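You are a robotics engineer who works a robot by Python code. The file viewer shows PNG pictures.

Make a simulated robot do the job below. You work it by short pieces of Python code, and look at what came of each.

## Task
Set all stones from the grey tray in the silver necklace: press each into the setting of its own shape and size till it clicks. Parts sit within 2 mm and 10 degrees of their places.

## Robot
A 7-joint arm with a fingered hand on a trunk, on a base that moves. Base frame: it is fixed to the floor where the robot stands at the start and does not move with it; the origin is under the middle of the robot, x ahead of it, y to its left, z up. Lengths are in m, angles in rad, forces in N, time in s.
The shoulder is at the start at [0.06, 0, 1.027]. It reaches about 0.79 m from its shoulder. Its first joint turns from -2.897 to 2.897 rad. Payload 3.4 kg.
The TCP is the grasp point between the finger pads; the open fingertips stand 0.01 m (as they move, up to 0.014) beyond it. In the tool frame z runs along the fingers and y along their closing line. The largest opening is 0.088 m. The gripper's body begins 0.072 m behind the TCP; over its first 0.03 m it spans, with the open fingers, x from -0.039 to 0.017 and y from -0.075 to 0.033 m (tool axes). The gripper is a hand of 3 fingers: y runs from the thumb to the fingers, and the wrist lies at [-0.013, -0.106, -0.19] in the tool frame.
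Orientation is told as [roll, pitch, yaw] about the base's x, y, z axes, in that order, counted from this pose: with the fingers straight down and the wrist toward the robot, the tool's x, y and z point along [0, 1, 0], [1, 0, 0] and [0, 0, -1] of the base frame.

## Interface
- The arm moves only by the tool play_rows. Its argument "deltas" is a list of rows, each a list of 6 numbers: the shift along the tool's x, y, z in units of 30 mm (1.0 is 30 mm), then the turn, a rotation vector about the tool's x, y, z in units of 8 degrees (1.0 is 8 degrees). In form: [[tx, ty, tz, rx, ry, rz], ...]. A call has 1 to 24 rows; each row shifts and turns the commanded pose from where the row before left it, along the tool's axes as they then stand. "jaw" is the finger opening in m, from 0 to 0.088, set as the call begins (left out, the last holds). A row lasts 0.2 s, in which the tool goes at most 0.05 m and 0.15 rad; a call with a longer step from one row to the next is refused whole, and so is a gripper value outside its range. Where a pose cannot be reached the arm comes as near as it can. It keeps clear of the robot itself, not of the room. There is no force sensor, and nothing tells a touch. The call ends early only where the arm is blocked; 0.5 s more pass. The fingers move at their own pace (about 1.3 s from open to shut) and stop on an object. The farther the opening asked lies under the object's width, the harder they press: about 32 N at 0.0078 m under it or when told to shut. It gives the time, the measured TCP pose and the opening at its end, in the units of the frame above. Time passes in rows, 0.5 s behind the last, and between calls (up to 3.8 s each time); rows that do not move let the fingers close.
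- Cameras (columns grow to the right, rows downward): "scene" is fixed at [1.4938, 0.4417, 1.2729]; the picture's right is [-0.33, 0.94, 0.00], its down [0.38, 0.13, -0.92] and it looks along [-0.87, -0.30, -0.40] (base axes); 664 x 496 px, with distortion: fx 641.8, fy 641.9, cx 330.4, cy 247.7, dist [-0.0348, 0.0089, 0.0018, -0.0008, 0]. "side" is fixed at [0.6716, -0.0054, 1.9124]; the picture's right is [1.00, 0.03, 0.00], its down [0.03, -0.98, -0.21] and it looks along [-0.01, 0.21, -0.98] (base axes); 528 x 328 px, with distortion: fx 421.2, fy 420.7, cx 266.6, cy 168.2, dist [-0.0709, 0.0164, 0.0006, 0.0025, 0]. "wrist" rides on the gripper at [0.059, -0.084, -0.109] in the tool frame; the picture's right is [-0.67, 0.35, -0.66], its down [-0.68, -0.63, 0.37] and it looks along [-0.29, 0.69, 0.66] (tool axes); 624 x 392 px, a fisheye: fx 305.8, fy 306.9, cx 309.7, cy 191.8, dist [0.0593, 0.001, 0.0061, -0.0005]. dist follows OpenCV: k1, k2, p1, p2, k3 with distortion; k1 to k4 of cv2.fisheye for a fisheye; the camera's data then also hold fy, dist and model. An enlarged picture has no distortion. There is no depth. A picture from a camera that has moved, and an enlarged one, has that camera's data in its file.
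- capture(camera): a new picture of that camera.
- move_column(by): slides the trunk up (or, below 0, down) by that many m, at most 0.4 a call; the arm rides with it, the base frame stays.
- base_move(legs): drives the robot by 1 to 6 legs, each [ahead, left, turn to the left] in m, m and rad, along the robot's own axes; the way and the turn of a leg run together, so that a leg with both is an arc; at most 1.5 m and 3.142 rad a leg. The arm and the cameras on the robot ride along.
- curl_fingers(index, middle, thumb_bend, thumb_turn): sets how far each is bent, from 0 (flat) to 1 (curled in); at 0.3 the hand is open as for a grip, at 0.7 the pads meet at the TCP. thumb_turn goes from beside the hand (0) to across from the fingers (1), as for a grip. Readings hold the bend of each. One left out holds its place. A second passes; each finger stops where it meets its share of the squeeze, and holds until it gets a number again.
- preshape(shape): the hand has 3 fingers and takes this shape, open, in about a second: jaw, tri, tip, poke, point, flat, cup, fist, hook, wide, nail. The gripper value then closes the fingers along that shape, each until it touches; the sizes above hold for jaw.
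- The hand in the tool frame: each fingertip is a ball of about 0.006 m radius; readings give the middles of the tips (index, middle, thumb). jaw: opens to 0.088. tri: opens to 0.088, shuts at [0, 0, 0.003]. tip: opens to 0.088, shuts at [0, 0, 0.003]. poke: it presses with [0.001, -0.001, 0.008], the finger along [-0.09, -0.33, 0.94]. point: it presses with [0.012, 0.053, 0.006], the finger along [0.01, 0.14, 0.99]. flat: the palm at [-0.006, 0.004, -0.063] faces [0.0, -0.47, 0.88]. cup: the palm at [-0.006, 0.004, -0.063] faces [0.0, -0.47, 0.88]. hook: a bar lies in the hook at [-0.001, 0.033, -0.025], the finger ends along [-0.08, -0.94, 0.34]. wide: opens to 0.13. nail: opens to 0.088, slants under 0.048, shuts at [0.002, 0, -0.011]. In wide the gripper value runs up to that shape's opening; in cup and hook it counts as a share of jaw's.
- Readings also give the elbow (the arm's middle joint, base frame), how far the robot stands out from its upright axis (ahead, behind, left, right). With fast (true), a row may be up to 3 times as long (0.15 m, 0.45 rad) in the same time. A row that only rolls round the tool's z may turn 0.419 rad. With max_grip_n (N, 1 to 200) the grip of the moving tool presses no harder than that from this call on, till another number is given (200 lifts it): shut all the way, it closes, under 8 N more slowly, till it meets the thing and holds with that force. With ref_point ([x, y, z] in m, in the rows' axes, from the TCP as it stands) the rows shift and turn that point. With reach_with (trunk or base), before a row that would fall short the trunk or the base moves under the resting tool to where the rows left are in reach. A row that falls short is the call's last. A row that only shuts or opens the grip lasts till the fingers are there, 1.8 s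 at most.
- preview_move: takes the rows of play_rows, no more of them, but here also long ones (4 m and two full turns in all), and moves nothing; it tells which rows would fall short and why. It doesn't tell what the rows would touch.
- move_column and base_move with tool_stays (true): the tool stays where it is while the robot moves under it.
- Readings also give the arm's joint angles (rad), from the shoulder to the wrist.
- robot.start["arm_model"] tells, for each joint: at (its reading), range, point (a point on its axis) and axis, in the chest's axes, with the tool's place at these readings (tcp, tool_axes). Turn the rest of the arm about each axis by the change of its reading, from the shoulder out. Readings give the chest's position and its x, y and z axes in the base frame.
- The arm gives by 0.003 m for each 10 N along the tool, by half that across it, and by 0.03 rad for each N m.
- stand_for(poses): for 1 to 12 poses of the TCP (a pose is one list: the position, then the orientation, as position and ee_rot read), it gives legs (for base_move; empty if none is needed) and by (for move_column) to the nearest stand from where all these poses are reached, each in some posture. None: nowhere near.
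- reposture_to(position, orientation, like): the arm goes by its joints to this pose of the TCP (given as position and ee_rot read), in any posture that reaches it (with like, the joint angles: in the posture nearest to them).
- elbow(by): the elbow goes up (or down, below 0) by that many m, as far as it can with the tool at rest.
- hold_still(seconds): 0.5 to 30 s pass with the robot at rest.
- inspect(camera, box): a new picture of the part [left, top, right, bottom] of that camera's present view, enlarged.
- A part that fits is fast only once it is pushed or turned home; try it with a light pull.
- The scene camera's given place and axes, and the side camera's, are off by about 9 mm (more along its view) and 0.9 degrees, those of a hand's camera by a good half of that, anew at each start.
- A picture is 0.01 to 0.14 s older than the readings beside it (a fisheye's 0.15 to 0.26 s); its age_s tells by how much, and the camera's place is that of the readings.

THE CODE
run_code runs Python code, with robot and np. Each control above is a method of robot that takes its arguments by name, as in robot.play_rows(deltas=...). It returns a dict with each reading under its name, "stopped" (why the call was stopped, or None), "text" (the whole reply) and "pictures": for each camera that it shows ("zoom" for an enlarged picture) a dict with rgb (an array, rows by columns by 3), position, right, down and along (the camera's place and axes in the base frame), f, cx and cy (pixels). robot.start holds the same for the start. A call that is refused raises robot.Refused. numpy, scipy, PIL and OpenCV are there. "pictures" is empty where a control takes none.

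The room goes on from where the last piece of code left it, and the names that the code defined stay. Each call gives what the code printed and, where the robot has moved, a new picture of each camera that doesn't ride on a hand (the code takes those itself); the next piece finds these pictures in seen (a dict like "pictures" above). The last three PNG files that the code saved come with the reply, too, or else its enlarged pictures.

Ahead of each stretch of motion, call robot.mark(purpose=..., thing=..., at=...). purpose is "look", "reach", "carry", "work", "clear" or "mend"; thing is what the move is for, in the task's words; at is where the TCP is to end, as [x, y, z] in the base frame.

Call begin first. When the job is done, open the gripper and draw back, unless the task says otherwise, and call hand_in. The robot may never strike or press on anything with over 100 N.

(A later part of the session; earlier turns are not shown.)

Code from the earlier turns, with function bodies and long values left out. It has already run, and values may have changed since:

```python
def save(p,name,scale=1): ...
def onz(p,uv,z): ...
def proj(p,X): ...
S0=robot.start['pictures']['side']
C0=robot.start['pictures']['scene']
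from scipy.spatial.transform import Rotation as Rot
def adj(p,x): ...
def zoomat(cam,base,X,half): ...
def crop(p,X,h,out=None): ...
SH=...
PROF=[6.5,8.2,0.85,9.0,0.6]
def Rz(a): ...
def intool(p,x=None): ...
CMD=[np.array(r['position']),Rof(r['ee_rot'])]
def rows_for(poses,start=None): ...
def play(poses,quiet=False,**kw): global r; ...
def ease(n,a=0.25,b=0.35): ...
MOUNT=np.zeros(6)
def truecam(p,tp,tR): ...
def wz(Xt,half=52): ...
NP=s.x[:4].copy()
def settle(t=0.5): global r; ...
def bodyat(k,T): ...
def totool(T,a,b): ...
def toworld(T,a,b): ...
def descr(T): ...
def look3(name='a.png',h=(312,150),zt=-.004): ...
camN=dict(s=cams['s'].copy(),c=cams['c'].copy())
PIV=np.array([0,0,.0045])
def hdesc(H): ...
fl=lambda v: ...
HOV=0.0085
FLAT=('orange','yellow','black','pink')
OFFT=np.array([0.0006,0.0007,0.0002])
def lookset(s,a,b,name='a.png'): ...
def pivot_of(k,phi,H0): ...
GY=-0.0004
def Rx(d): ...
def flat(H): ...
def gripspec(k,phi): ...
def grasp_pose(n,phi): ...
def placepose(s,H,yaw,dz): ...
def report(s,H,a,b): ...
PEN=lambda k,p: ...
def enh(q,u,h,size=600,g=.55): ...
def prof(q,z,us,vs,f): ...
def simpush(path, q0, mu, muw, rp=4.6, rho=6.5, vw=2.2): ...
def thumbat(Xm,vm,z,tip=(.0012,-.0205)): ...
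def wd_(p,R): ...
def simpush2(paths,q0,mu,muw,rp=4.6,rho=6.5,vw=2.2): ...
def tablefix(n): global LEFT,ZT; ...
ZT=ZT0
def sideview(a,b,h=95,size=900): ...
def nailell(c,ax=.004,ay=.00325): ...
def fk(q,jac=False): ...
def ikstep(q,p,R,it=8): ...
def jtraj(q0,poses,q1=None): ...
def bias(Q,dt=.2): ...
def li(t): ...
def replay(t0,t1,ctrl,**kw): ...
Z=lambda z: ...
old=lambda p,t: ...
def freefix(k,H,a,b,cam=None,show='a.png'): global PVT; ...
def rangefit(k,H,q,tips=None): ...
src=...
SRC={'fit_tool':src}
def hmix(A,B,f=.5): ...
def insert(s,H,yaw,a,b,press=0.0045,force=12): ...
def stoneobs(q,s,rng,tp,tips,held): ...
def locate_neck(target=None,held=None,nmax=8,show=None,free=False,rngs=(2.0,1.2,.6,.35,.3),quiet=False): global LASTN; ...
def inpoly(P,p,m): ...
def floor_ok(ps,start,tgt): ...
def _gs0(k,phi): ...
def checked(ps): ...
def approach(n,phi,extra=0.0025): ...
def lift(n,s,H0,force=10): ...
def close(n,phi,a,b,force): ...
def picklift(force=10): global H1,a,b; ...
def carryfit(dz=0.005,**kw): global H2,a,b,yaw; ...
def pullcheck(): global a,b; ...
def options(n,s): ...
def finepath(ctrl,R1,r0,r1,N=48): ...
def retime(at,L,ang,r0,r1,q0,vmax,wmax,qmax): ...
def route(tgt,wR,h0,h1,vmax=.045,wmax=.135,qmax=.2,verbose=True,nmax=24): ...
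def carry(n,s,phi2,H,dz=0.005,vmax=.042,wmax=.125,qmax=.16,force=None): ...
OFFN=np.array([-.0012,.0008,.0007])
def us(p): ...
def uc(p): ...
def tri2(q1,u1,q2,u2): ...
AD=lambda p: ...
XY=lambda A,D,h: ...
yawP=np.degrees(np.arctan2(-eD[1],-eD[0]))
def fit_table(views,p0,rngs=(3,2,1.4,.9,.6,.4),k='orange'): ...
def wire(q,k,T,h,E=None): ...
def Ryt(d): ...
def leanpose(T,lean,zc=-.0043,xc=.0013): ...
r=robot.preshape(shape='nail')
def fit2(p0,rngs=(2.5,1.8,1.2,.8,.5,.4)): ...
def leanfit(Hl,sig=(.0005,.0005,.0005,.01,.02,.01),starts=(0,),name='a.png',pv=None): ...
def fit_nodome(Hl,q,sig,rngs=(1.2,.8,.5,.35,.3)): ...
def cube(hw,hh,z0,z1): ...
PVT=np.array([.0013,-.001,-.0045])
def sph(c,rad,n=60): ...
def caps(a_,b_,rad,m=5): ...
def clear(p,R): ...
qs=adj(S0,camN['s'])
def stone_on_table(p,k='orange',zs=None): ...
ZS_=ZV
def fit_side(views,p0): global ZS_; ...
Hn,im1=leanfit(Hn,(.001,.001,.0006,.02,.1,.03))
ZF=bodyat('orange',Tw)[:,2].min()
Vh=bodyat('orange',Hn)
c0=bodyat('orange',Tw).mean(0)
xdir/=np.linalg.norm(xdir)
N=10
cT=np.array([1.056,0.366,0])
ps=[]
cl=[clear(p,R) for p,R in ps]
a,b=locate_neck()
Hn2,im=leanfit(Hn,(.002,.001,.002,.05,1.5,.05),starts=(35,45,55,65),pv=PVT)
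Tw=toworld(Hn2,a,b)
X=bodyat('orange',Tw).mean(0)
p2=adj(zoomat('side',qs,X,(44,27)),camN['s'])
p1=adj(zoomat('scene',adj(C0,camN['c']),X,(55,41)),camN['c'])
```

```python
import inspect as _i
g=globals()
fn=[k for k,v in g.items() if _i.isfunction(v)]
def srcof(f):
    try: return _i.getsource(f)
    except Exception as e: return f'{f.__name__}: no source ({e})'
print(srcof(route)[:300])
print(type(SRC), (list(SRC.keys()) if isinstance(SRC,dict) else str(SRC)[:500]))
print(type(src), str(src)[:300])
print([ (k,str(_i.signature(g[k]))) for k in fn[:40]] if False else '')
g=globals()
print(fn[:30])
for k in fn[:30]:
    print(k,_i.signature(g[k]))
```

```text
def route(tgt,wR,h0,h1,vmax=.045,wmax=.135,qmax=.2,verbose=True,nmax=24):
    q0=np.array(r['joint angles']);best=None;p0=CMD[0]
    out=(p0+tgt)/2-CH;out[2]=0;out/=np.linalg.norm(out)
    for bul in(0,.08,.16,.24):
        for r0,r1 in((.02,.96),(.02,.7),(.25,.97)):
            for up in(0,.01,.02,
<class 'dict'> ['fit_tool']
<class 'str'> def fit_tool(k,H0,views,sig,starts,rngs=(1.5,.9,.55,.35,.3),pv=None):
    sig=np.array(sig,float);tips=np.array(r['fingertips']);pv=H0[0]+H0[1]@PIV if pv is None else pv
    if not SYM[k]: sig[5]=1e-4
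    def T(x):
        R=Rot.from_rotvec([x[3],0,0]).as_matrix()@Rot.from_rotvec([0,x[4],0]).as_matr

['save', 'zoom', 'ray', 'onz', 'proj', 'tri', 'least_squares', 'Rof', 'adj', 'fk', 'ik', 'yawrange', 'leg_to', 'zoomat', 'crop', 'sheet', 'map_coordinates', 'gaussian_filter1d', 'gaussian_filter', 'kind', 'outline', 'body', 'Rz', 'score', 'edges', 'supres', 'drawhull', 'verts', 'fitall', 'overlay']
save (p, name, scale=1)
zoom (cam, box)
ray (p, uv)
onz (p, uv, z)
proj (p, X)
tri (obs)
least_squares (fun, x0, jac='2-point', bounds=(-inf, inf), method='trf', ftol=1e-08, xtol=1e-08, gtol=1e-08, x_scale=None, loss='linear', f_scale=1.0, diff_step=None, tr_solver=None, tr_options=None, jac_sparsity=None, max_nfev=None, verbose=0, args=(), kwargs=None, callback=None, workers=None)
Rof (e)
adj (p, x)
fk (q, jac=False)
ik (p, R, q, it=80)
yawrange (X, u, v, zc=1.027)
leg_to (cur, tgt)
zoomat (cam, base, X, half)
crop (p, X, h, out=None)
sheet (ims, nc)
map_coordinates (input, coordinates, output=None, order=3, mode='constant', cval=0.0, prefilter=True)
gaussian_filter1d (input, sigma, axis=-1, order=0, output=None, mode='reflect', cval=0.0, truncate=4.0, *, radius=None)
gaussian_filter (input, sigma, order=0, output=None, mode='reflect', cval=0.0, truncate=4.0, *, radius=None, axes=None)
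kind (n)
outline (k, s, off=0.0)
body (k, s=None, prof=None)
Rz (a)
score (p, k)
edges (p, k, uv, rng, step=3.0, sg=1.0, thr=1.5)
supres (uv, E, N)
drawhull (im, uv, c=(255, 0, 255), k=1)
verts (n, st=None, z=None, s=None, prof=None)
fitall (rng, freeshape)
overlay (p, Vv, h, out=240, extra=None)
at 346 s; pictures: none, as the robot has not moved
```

```python
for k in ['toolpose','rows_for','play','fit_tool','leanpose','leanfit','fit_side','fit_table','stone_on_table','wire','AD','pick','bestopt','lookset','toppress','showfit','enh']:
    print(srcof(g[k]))
print(r['text'])
print(CMD, hdesc(Hn2), descr(Tw), Tw)
print(SH, PROF, HOV, GY, PIV, PVT, OFFN, OFFT, ZT, ZF, ZS_, NP, FLAT)
```

```text
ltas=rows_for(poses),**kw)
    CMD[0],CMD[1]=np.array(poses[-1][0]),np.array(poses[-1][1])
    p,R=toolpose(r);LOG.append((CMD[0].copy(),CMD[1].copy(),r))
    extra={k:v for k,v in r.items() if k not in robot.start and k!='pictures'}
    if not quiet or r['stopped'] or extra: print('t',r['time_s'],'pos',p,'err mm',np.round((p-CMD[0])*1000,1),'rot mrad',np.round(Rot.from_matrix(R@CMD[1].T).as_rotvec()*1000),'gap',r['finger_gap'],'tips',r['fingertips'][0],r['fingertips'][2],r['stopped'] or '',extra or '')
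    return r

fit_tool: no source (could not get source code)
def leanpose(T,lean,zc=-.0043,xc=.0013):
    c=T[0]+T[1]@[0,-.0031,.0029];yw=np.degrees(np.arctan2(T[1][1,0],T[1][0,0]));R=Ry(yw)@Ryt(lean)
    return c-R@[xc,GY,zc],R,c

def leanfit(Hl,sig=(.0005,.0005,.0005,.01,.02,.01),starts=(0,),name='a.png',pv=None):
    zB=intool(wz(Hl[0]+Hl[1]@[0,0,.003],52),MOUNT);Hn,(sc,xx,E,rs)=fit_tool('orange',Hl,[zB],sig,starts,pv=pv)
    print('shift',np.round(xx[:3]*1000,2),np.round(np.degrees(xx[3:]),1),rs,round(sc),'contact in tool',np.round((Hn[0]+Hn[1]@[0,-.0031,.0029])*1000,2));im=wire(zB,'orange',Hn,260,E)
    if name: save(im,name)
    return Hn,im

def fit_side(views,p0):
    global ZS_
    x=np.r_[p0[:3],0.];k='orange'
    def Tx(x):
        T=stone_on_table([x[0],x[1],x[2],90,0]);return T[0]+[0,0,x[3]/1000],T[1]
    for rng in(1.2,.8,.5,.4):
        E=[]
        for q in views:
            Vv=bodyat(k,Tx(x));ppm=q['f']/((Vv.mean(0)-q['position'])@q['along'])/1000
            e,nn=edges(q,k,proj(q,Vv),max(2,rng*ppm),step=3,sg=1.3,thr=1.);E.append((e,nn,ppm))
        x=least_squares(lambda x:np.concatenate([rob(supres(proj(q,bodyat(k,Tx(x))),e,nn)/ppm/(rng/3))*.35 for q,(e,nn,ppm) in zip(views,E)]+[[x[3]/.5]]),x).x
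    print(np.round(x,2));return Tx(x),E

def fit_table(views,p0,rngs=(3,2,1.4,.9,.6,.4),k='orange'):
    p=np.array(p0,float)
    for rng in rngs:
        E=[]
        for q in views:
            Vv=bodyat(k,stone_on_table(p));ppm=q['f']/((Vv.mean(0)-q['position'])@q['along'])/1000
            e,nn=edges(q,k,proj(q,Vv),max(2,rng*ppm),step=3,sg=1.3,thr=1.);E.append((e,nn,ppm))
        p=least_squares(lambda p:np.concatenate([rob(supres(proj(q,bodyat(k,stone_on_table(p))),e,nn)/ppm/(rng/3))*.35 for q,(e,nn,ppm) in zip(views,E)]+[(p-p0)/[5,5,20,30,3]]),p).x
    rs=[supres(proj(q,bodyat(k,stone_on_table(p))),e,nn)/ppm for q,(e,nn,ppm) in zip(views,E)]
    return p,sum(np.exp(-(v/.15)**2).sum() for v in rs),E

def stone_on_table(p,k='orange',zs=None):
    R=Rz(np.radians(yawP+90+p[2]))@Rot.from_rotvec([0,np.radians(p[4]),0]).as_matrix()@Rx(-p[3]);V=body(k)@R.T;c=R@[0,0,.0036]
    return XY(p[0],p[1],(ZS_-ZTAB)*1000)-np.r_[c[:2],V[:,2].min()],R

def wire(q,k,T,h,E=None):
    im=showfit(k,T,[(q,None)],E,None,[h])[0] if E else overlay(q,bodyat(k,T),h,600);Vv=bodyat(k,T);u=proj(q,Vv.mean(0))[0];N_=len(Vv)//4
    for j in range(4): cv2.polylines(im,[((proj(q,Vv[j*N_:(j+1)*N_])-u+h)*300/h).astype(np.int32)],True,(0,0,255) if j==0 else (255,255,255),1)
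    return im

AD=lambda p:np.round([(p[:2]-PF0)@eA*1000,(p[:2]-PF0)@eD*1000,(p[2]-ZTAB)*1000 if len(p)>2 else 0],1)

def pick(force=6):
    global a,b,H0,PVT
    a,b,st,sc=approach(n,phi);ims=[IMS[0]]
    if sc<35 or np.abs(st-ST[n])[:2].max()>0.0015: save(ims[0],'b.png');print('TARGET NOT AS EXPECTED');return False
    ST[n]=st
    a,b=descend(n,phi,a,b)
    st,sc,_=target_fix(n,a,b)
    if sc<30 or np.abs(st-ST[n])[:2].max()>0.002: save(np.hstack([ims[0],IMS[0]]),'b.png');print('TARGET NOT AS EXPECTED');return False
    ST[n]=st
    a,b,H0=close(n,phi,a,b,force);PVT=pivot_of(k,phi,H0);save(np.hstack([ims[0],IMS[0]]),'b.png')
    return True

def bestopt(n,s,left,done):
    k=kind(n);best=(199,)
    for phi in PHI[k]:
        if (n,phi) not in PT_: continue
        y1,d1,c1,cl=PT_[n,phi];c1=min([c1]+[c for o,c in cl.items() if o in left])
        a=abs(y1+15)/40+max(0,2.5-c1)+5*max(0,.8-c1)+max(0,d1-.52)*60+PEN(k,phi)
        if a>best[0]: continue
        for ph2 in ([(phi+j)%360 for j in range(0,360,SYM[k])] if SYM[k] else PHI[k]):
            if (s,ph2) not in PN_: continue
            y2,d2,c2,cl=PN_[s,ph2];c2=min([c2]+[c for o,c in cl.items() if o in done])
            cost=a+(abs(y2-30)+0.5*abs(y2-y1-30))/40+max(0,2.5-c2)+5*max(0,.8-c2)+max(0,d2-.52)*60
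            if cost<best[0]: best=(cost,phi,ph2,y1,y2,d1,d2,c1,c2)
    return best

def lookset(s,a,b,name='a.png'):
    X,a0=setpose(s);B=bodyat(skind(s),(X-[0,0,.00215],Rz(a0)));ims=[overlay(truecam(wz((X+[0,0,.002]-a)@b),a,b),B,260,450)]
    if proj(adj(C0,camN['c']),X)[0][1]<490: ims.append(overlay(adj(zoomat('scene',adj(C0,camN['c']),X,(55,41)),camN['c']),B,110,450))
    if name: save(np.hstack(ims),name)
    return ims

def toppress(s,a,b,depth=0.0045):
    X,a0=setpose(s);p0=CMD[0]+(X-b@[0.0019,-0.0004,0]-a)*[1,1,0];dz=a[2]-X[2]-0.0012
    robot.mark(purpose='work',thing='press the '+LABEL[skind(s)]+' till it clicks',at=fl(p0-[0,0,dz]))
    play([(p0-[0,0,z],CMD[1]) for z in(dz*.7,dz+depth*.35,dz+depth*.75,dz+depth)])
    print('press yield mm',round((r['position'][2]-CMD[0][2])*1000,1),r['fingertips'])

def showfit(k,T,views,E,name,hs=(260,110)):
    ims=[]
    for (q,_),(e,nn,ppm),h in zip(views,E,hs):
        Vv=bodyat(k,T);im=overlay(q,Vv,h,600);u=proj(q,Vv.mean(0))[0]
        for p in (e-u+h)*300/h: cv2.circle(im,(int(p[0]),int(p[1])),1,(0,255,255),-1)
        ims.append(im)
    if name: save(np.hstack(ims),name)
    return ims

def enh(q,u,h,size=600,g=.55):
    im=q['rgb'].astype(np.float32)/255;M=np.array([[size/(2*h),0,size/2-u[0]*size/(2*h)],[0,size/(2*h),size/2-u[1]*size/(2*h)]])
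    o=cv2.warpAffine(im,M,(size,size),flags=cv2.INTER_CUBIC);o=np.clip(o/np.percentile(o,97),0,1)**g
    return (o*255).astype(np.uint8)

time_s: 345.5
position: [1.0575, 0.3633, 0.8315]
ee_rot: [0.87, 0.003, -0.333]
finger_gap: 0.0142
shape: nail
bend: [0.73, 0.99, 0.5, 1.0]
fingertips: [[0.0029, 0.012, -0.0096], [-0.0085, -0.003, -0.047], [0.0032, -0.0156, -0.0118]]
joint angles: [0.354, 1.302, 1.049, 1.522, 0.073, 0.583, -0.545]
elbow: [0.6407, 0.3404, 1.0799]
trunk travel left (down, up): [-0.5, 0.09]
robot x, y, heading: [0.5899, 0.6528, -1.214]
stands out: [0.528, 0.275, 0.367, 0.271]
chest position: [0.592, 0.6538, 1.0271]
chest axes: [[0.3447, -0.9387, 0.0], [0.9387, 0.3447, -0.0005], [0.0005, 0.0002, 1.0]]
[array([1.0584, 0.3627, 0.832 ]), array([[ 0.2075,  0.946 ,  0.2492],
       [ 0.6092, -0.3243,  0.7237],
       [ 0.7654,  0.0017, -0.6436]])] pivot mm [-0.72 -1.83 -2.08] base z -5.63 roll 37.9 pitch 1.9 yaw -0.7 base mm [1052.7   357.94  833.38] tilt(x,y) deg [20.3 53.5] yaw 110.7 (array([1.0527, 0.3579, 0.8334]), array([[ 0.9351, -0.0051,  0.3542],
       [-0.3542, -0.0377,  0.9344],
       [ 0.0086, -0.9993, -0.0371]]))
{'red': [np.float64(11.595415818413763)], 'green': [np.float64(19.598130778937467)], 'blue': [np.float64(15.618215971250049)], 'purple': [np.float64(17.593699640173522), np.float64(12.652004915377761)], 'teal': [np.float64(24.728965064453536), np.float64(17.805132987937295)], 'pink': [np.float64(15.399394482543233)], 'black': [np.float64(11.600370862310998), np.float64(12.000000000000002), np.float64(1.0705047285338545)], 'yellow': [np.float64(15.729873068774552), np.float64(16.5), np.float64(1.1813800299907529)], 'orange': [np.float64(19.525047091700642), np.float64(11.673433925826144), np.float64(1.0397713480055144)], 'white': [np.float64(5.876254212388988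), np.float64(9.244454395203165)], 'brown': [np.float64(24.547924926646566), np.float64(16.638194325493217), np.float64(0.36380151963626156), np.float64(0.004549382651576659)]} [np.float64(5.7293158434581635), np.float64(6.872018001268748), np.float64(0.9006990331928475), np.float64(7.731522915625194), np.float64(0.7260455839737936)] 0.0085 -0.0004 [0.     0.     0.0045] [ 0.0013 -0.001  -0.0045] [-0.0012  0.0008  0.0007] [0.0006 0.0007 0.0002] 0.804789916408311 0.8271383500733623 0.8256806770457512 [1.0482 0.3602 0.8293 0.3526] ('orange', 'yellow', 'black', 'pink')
at 346 s; pictures: none, as the robot has not moved
```

```python
zw_,zq=look3('a.png')
sc_=robot.capture(camera='scene')['pictures']['scene'];sd_=robot.capture(camera='side')['pictures']['side']
save(sc_,'b.png',2);save(sd_,'c.png',2)
```

```text
at 346 s; pictures: a.png, b.png, c.png
```

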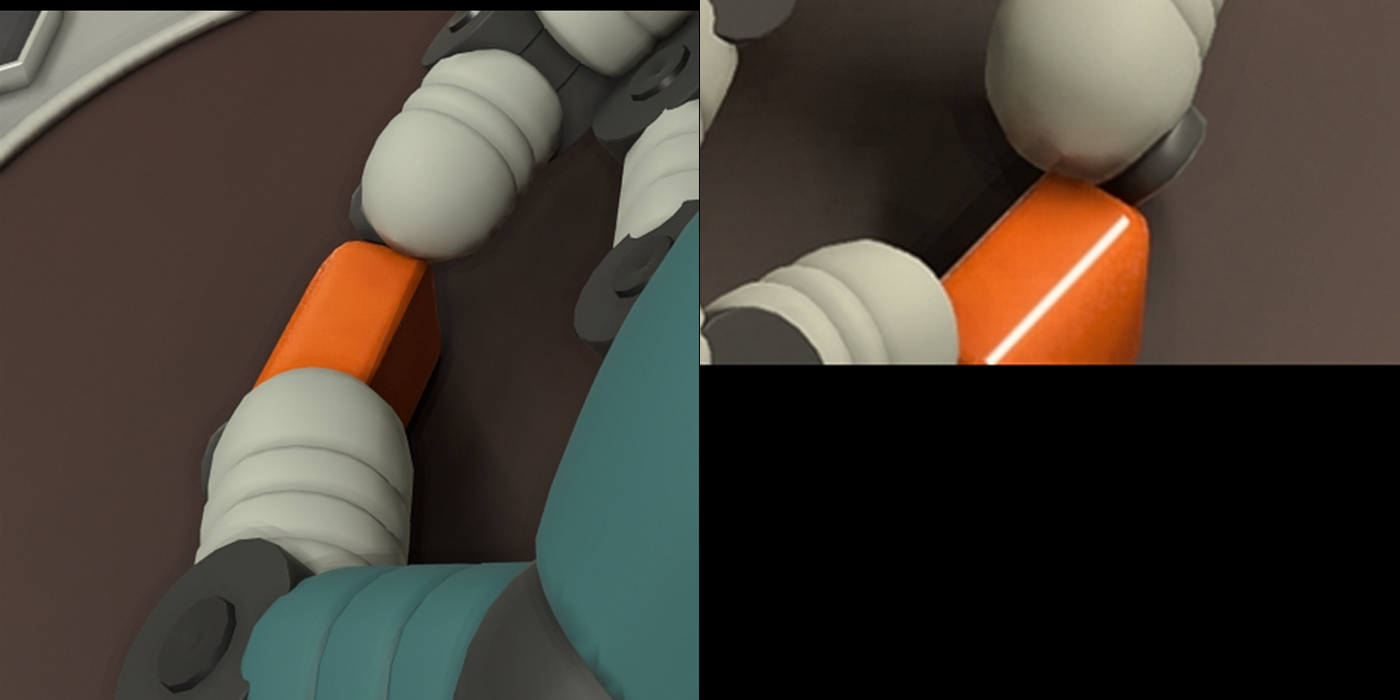

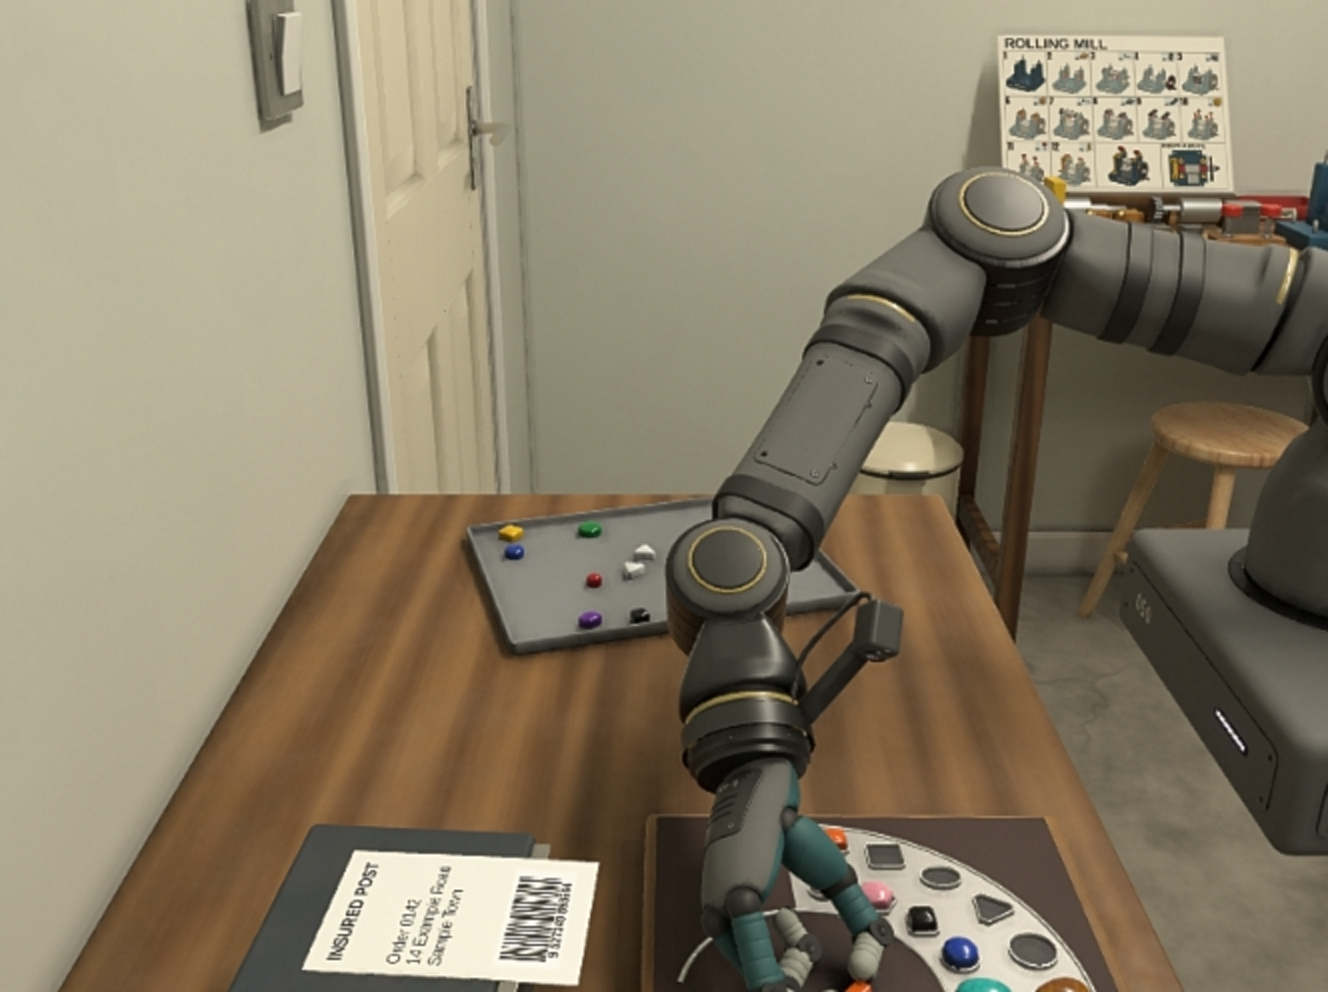

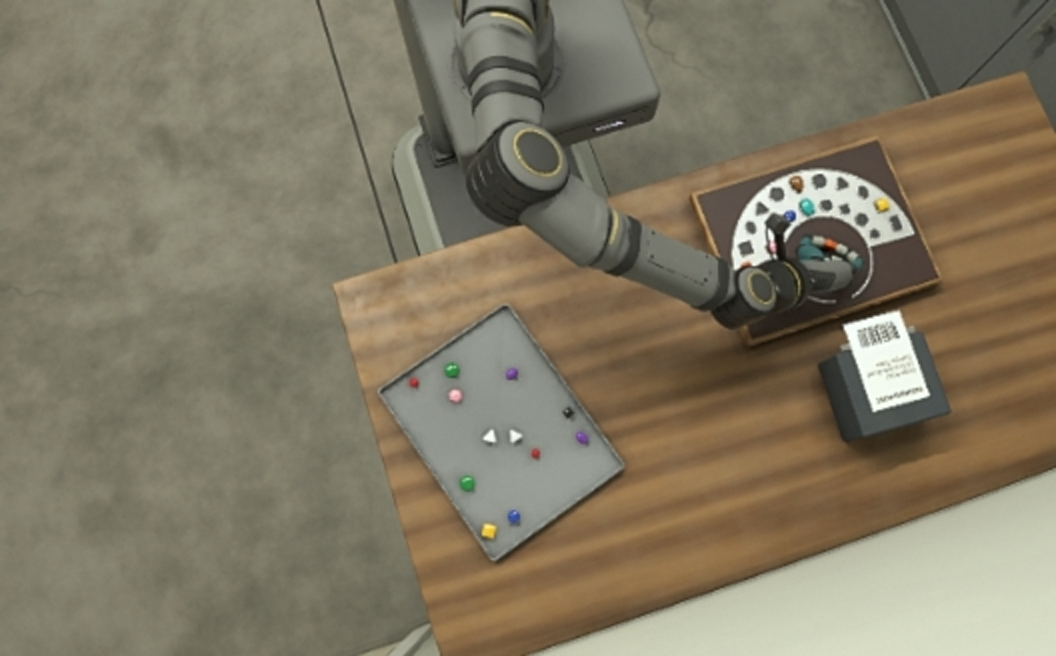

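```python
print(a,b,a-CMD[0])
def arcposes(c0,h0,R0,c1,h1,R1,N):
    # tool poses: tool point h goes from c0 to c1 while the tool turns from R0 to R1
    rv=Rot.from_matrix(R1@R0.T).as_rotvec();out=[]
    for s in ease(N,.25,.3):
        R=Rot.from_rotvec(rv*s).as_matrix()@R0;out.append((c0*(1-s)+c1*s-R@(h0*(1-s)+h1*s),R))
    return out
want,wR,cW=leanpose(Tw,-8,-.0056,.0011)
tp_,tR_=want-OFFN,wR
h=np.array([.0011,GY,-.0056])
ps=[(CMD[0].copy(),CMD[1].copy())]+arcposes(CMD[0]+CMD[1]@h,h,CMD[1],tp_+tR_@h,h,tR_,10)
print(np.round((tp_+tR_@h-CMD[0]-CMD[1]@h)*1000,2),[clear(*p) for p in ps],np.abs(np.array(rows_for(ps))[:,3:]).max()*8)
checked(ps)
robot.mark(purpose='mend',thing='orange stone standing on its side',at=fl(want))
play(ps,jaw=0.023);settle()
a,b=locate_neck(free=True)
zw_,zq=look3('a.png')
```

```text
[1.0567 0.3635 0.8324] [[ 0.2099  0.946   0.247 ]
 [ 0.6088 -0.3241  0.7241]
 [ 0.7651 -0.0016 -0.6439]] [-0.0017  0.0008  0.0004]
[-1.92  0.51 -0.82] [(13.2, 4.7), (12.9, 5.4), (15.8, 7.3), (25.8, 8.2), (36.0, 8.5), (44.8, 8.5), (53.1, 8.5), (62.1, 8.4), (70.0, 8.2), (74.9, 7.1), (76.7, 6.5)] 7.7658453202931
t 348.8 pos [1.0549 0.3601 0.8294] err mm [ 0.2  2.  -0.9] rot mrad [4. 4. 0.] gap 0.0233 tips [0.0022, 0.0173, -0.0102] [0.0017, -0.0177, -0.0114]  {"joints allow a turn about the tool's z of": [2.443, -2.094]}
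neck fix: vision-reading mm [-2.    0.01  0.8 ] mrad [-0.5  0.1  2. ] vision-cmd [-1.66  1.93 -0.18] [2.8 4.2 2. ] sd [0.05 0.02 0.1 ] {'blueR': (134, 0.04), 'blackR': (122, 0.05), 'hexR': (148, 0.04), 'redR': (101, 0.05), 'greenR': (167, 0.08), 'triR': (156, 0.04)}
at 349 s; pictures: scene, side, a.png
```

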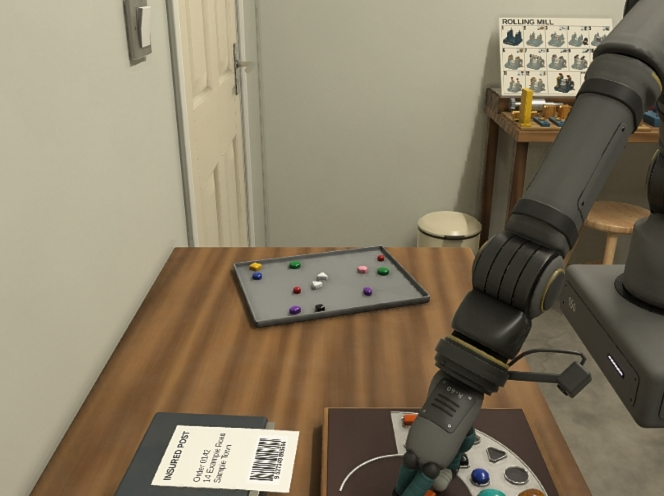

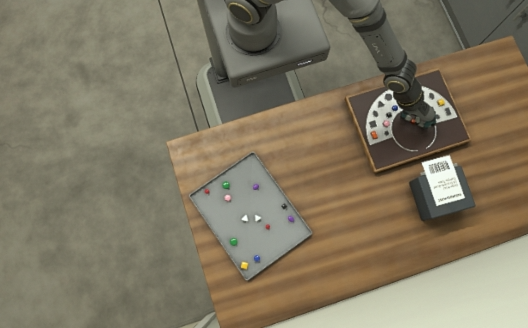

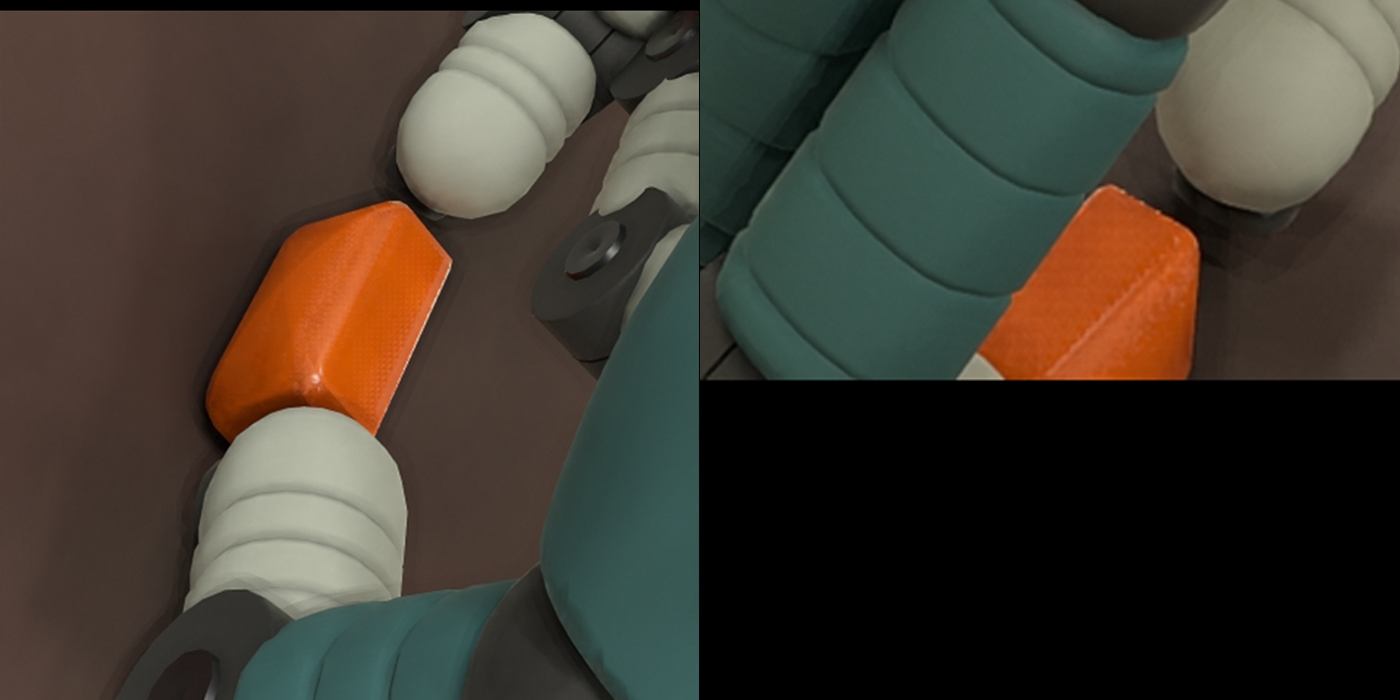

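```python
ZS_=ZF
qW=truecam(zw_,a,b)
A0_=AD(Tw[0]+Tw[1]@[0,0,.0036]);yw0=np.degrees(np.arctan2(Tw[1][1,0],Tw[1][0,0]))-yawP-90
print(A0_,yw0)
T0=stone_on_table([A0_[0],A0_[1],yw0,90,0]);print(descr(T0),descr(Tw))
Hl=totool(T0,a,b)
Hn,im=leanfit(Hl,sig=(.0015,.0015,.0003,.003,.003,.05),name=None)
Ts=toworld(Hn,a,b);print(descr(Ts),Ts[1].round(3),'foot z',bodyat('orange',Ts)[:,2].min())
qS=adj(zq,camN['c'])
save(np.hstack([im,wire(qS,'orange',Ts,120)]),'a.png')
want,wR,cW=leanpose(Ts,-8,-.0056,.0011);print('to go in tool',np.round(b.T@(want-a)*1000,2),np.round(np.degrees(Rot.from_matrix(b.T@wR).as_rotvec()),2))
```

```text
[ 53.5 148.8  32.1] -37.149269652013075
base mm [1052.72  357.99  832.98] tilt(x,y) deg [20.3 53.6] yaw 110.7 base mm [1052.7   357.94  833.38] tilt(x,y) deg [20.3 53.5] yaw 110.7
shift [ 1.    0.17 -0.14] [-0.   0.  -0.6] [(179, 0.02)] 142 contact in tool [ 1.08  0.62 -6.19]
base mm [1053.28  358.86  832.98] tilt(x,y) deg [19.7 53.8] yaw 110.1 [[ 0.939 -0.001  0.344]
 [-0.344  0.001  0.939]
 [-0.001 -1.     0.   ]] foot z 0.8271319458798316
to go in tool [-0.03  1.06 -0.59] [-0.35 -0.07 -0.44]
at 349 s; pictures: a.png
```

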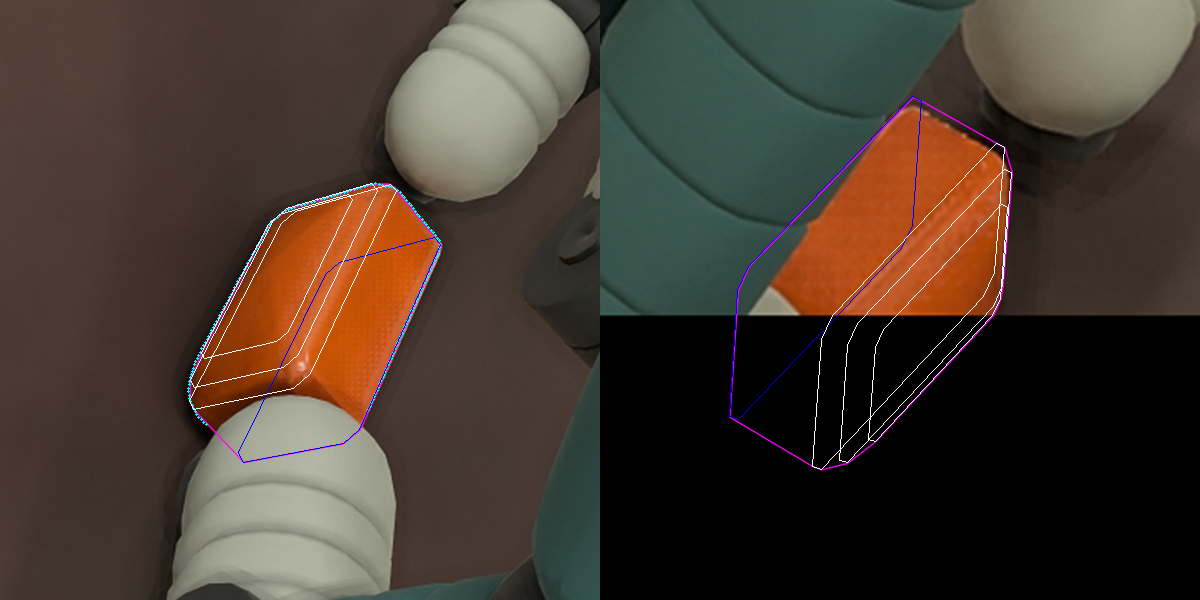

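```python
d=b@np.array([0,.0009,-.0004])
play([(CMD[0]+d,CMD[1])]*4,jaw=0.0,max_grip_n=5);settle();print(r['finger_gap'],r['fingertips'])
a,b=locate_neck(free=True)
Hn,im=leanfit(totool(Ts,a,b),sig=(.0008,.0008,.0003,.01,.03,.03),name='a.png')
Ts=toworld(Hn,a,b);print(descr(Ts),'foot z',bodyat('orange',Ts)[:,2].min())
```

```text
t 350.9 pos [1.0558 0.3594 0.8305] err mm [ 0.3  1.6 -0.2] rot mrad [5. 5. 0.] gap 0.0148 tips [0.002, 0.0137, -0.0104] [0.0018, -0.0153, -0.0115]  {"joints allow a turn about the tool's z of": [2.443, -1.92]}
0.0148 [[0.002, 0.0137, -0.0104], [-0.0088, -0.0017, -0.0485], [0.0018, -0.0153, -0.0115]]
neck fix: vision-reading mm [-1.75  0.23  0.31] mrad [-0.9 -0.7  2. ] vision-cmd [-1.47  1.82  0.13] [3.7 4.  2. ] sd [0.05 0.02 0.1 ] {'blueR': (134, 0.05), 'blackR': (122, 0.06), 'hexR': (148, 0.03), 'redR': (100, 0.04), 'greenR': (167, 0.06), 'triR': (156, 0.04)}
shift [ 0.28 -0.76  0.05] [-0.1 -0.9 -0.5] [(157, 0.01)] 130 contact in tool [ 1.49 -1.25 -5.46]
base mm [1052.69  359.37  832.96] tilt(x,y) deg [19.3 53.9] yaw 109.7 foot z 0.8270293048104633
at 351 s; pictures: scene, side, a.png
```

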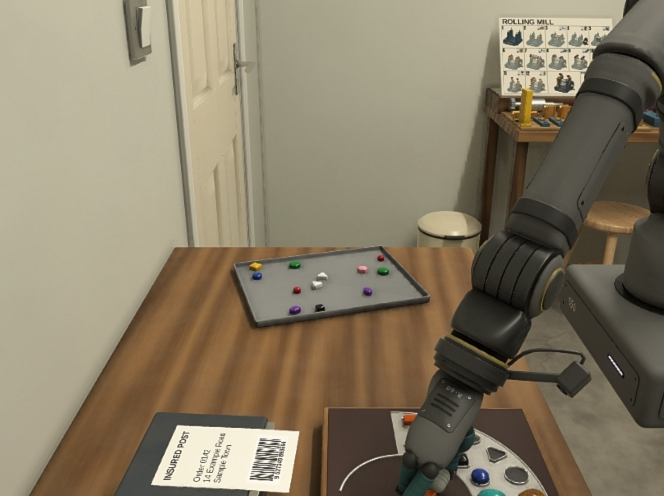

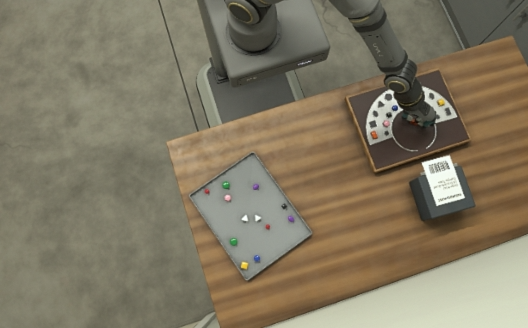

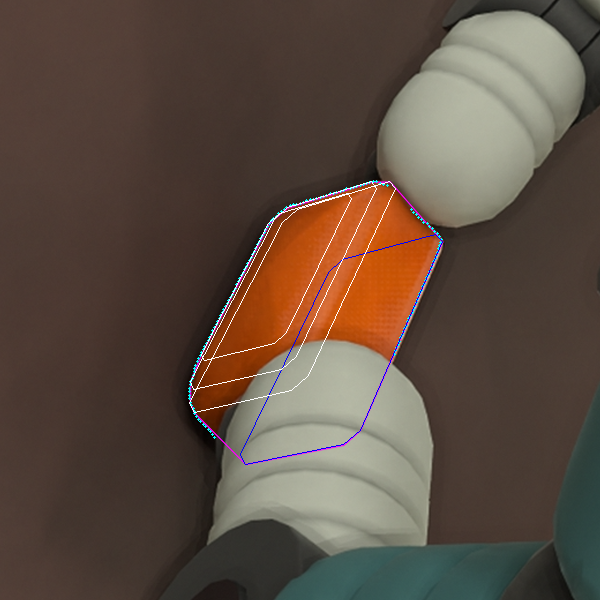

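```python
off=a-CMD[0];h=np.array([.0013,-.001,-.0056]);Vh=bodyat('orange',Hn);c0=a+b@h;R0c=CMD[1].copy();dRv=b@R0c.T
dirD=Ts[1][:,2]*[1,1,0]
ps=[];N=9
def pz(ang,gapz,sh,f):
    Rc=R0c@Ryt(ang);Rv=dRv@Rc;p=c0+dirD*sh-Rv@h;p[2]+=ZF+gapz-(Vh@Rv.T+p)[:,2].min()
    return p-(off*(1-f)+np.array([-.0017,.0008,.0004])*f),Rc
ps=[pz(0,.0018,0,0),pz(1,.0035,0,0)]
for s in ease(8,.2,.25): ps.append(pz(1+55*s,.0035,.003*s,s))
ps+=[pz(56,.0012,.003,1),pz(56,-.0002,.003,1)]
print([clear(p+OFFN,R) for p,R in ps],np.abs(np.array(rows_for(ps))[:,3:]).max()*8,np.round([p for p,_ in ps],4))
Te=toworld(Hn,ps[-1][0]+OFFN,ps[-1][1]);print('theta end',np.degrees(np.arccos(Te[1][2,2])))
assert np.abs(np.array(rows_for(ps))[:,3:]).max()*8<8.55 and min(clear(p+OFFN,R)[0] for p,R in ps)>10
checked(ps)
robot.mark(purpose='mend',thing='turn the orange stone face up',at=fl(ps[-1][0]))
play(ps)
play([(CMD[0],CMD[1])],jaw=0.023);settle()
zw_,zq=look3('a.png')
```

```text
[(78.6, 9.9), (78.2, 11.7), (74.8, 12.2), (65.9, 13.2), (56.3, 13.1), (47.4, 12.8), (38.1, 12.0), (26.6, 10.9), (19.7, 9.9), (18.6, 9.2), (18.8, 6.9), (19.1, 5.5)] 8.67904877625412 [[1.0555 0.3578 0.8326]
 [1.0556 0.3579 0.8342]
 [1.0557 0.3584 0.8342]
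 [1.0562 0.3597 0.8342]
 [1.0567 0.3611 0.8342]
 [1.0572 0.3625 0.834 ]
 [1.0577 0.3639 0.8338]
 [1.0582 0.3653 0.8335]
 [1.0585 0.3663 0.8332]
 [1.0586 0.3667 0.8331]
 [1.0586 0.3667 0.8308]
 [1.0586 0.3667 0.8294]]
theta end 34.98794051217826
Traceback (most recent call last):
  File "code189", line 12, in <module>
    assert np.abs(np.array(rows_for(ps))[:,3:]).max()*8<8.55 and min(clear(p+OFFN,R)[0] for p,R in ps)>10
           ^^^^^^^^^^^^^^^^^^^^^^^^^^^^^^^^^^^^^^^^^^^^^^^^^^^^^^^^^^^^^^^^^^^^^^^^^^^^^^^^^^^^^^^^^^^^^^
AssertionError
at 351 s; pictures: none, as the robot has not moved
```

```python
ps=[pz(0,.0018,0,0),pz(1,.0035,0,0)]
for s in ease(9,.2,.25): ps.append(pz(1+56*s,.0035,.003*s,s))
ps+=[pz(57,.0012,.003,1),pz(57,-.0002,.003,1)]
assert np.abs(np.array(rows_for(ps))[:,3:]).max()*8<8.55 and min(clear(p+OFFN,R)[0] for p,R in ps)>10
checked(ps)
robot.mark(purpose='mend',thing='turn the orange stone face up',at=fl(ps[-1][0]))
play(ps)
play([(CMD[0],CMD[1])],jaw=0.023);settle()
zw_,zq=look3('a.png')
```

```text
t 354.6 pos [1.0587 0.3686 0.8272] err mm [ 0.   1.9 -2.1] rot mrad [-0.  5.  6.] gap 0.0 tips [0.0055, 0.0019, -0.0099] [0.0021, -0.0052, -0.0122]  {"joints allow a turn about the tool's z of": [2.094, -1.222]}
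t 355.5 pos [1.0588 0.3685 0.8273] err mm [ 0.1  1.8 -2. ] rot mrad [-0.  5.  6.] gap 0.0229 tips [0.0025, 0.0182, -0.0098] [0.0017, -0.0178, -0.0105]  {"joints allow a turn about the tool's z of": [2.094, -1.222]}
at 356 s; pictures: scene, side, a.png
```

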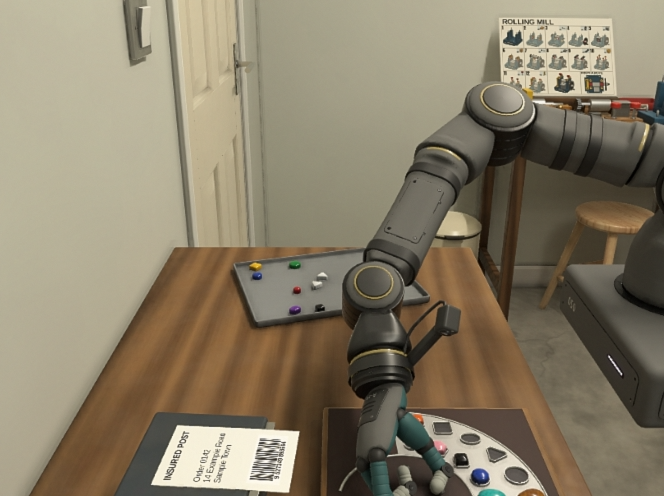

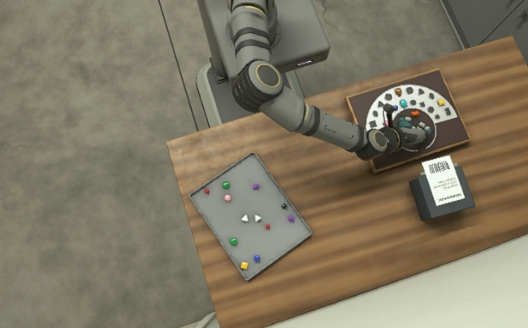

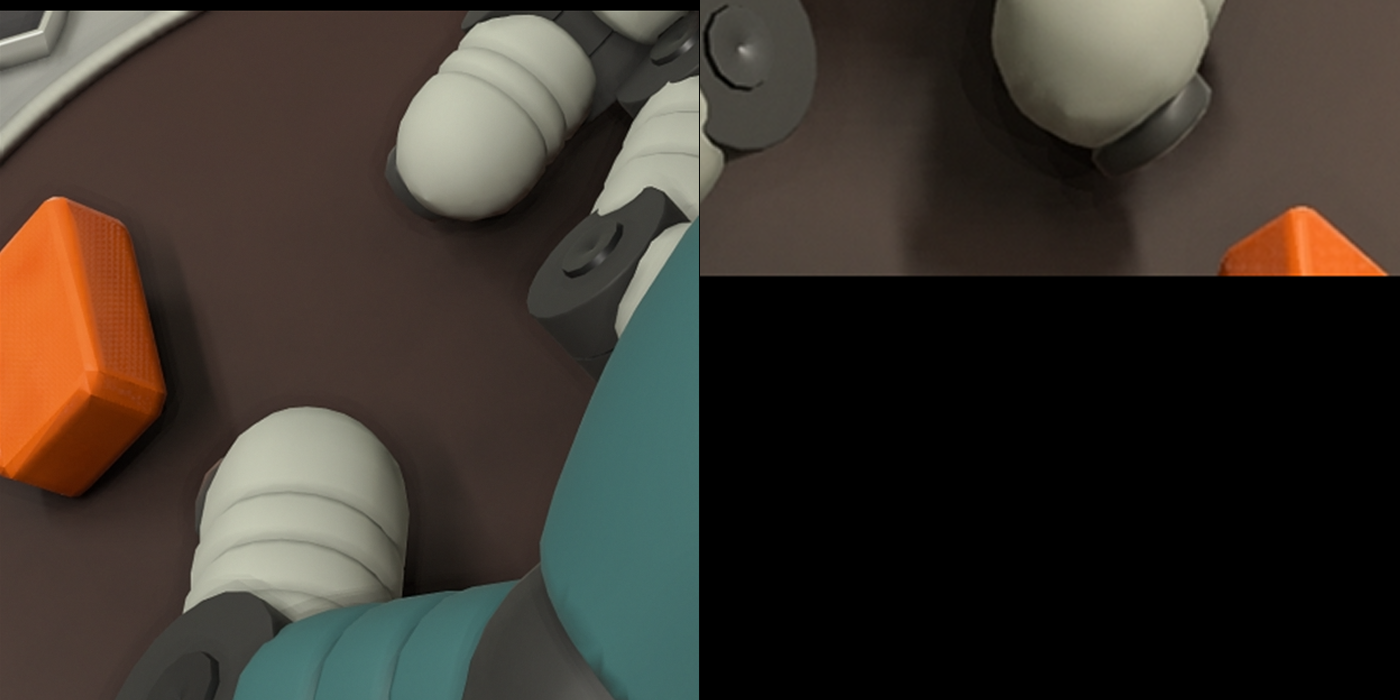

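```python
a,b=locate_neck(free=True)
q0_=truecam(zw_,a,b)
# rough centre from the crop
u0=proj(intool(zw_,MOUNT),np.array([0,0,-.004]))[0];uu=u0+(np.array([55,345])-350)*312/350
Xo=onz(q0_,uu[None],ZF+.004)[0];print(Xo,AD(Xo),np.round((Xo-NP[:3])@Rz(NP[3])*1000,1))
zO=wz((Xo-a)@b);qO=truecam(zO,a,b)
zs2=zoomat('side',adj(S0,camN['s']),Xo,(44,27));qs2=adj(zs2,camN['s'])
save(np.hstack([enh(qO,proj(qO,Xo)[0],220,800,.8),crop(qs2,Xo,80,800)]),'a.png')
```

```text
neck fix: vision-reading mm [-1.26 -0.88  1.07] mrad [-0.8 -0.3  1.2] vision-cmd [-1.14  0.88 -0.95] [-1.1  5.2  7.2] sd [0.07 0.05 0.09] {'blueR': (134, 0.04), 'blackR': (109, 0.06), 'hexR': (149, 0.04), 'redR': (92, 0.05), 'triR': (136, 0.04), 'greenR': (164, 0.05), 'teal': (35, 0.01)}
[1.0584 0.387  0.8311] [ 64.9 172.2  30. ] [18.8 21.6  1.8]
at 356 s; pictures: a.png
```

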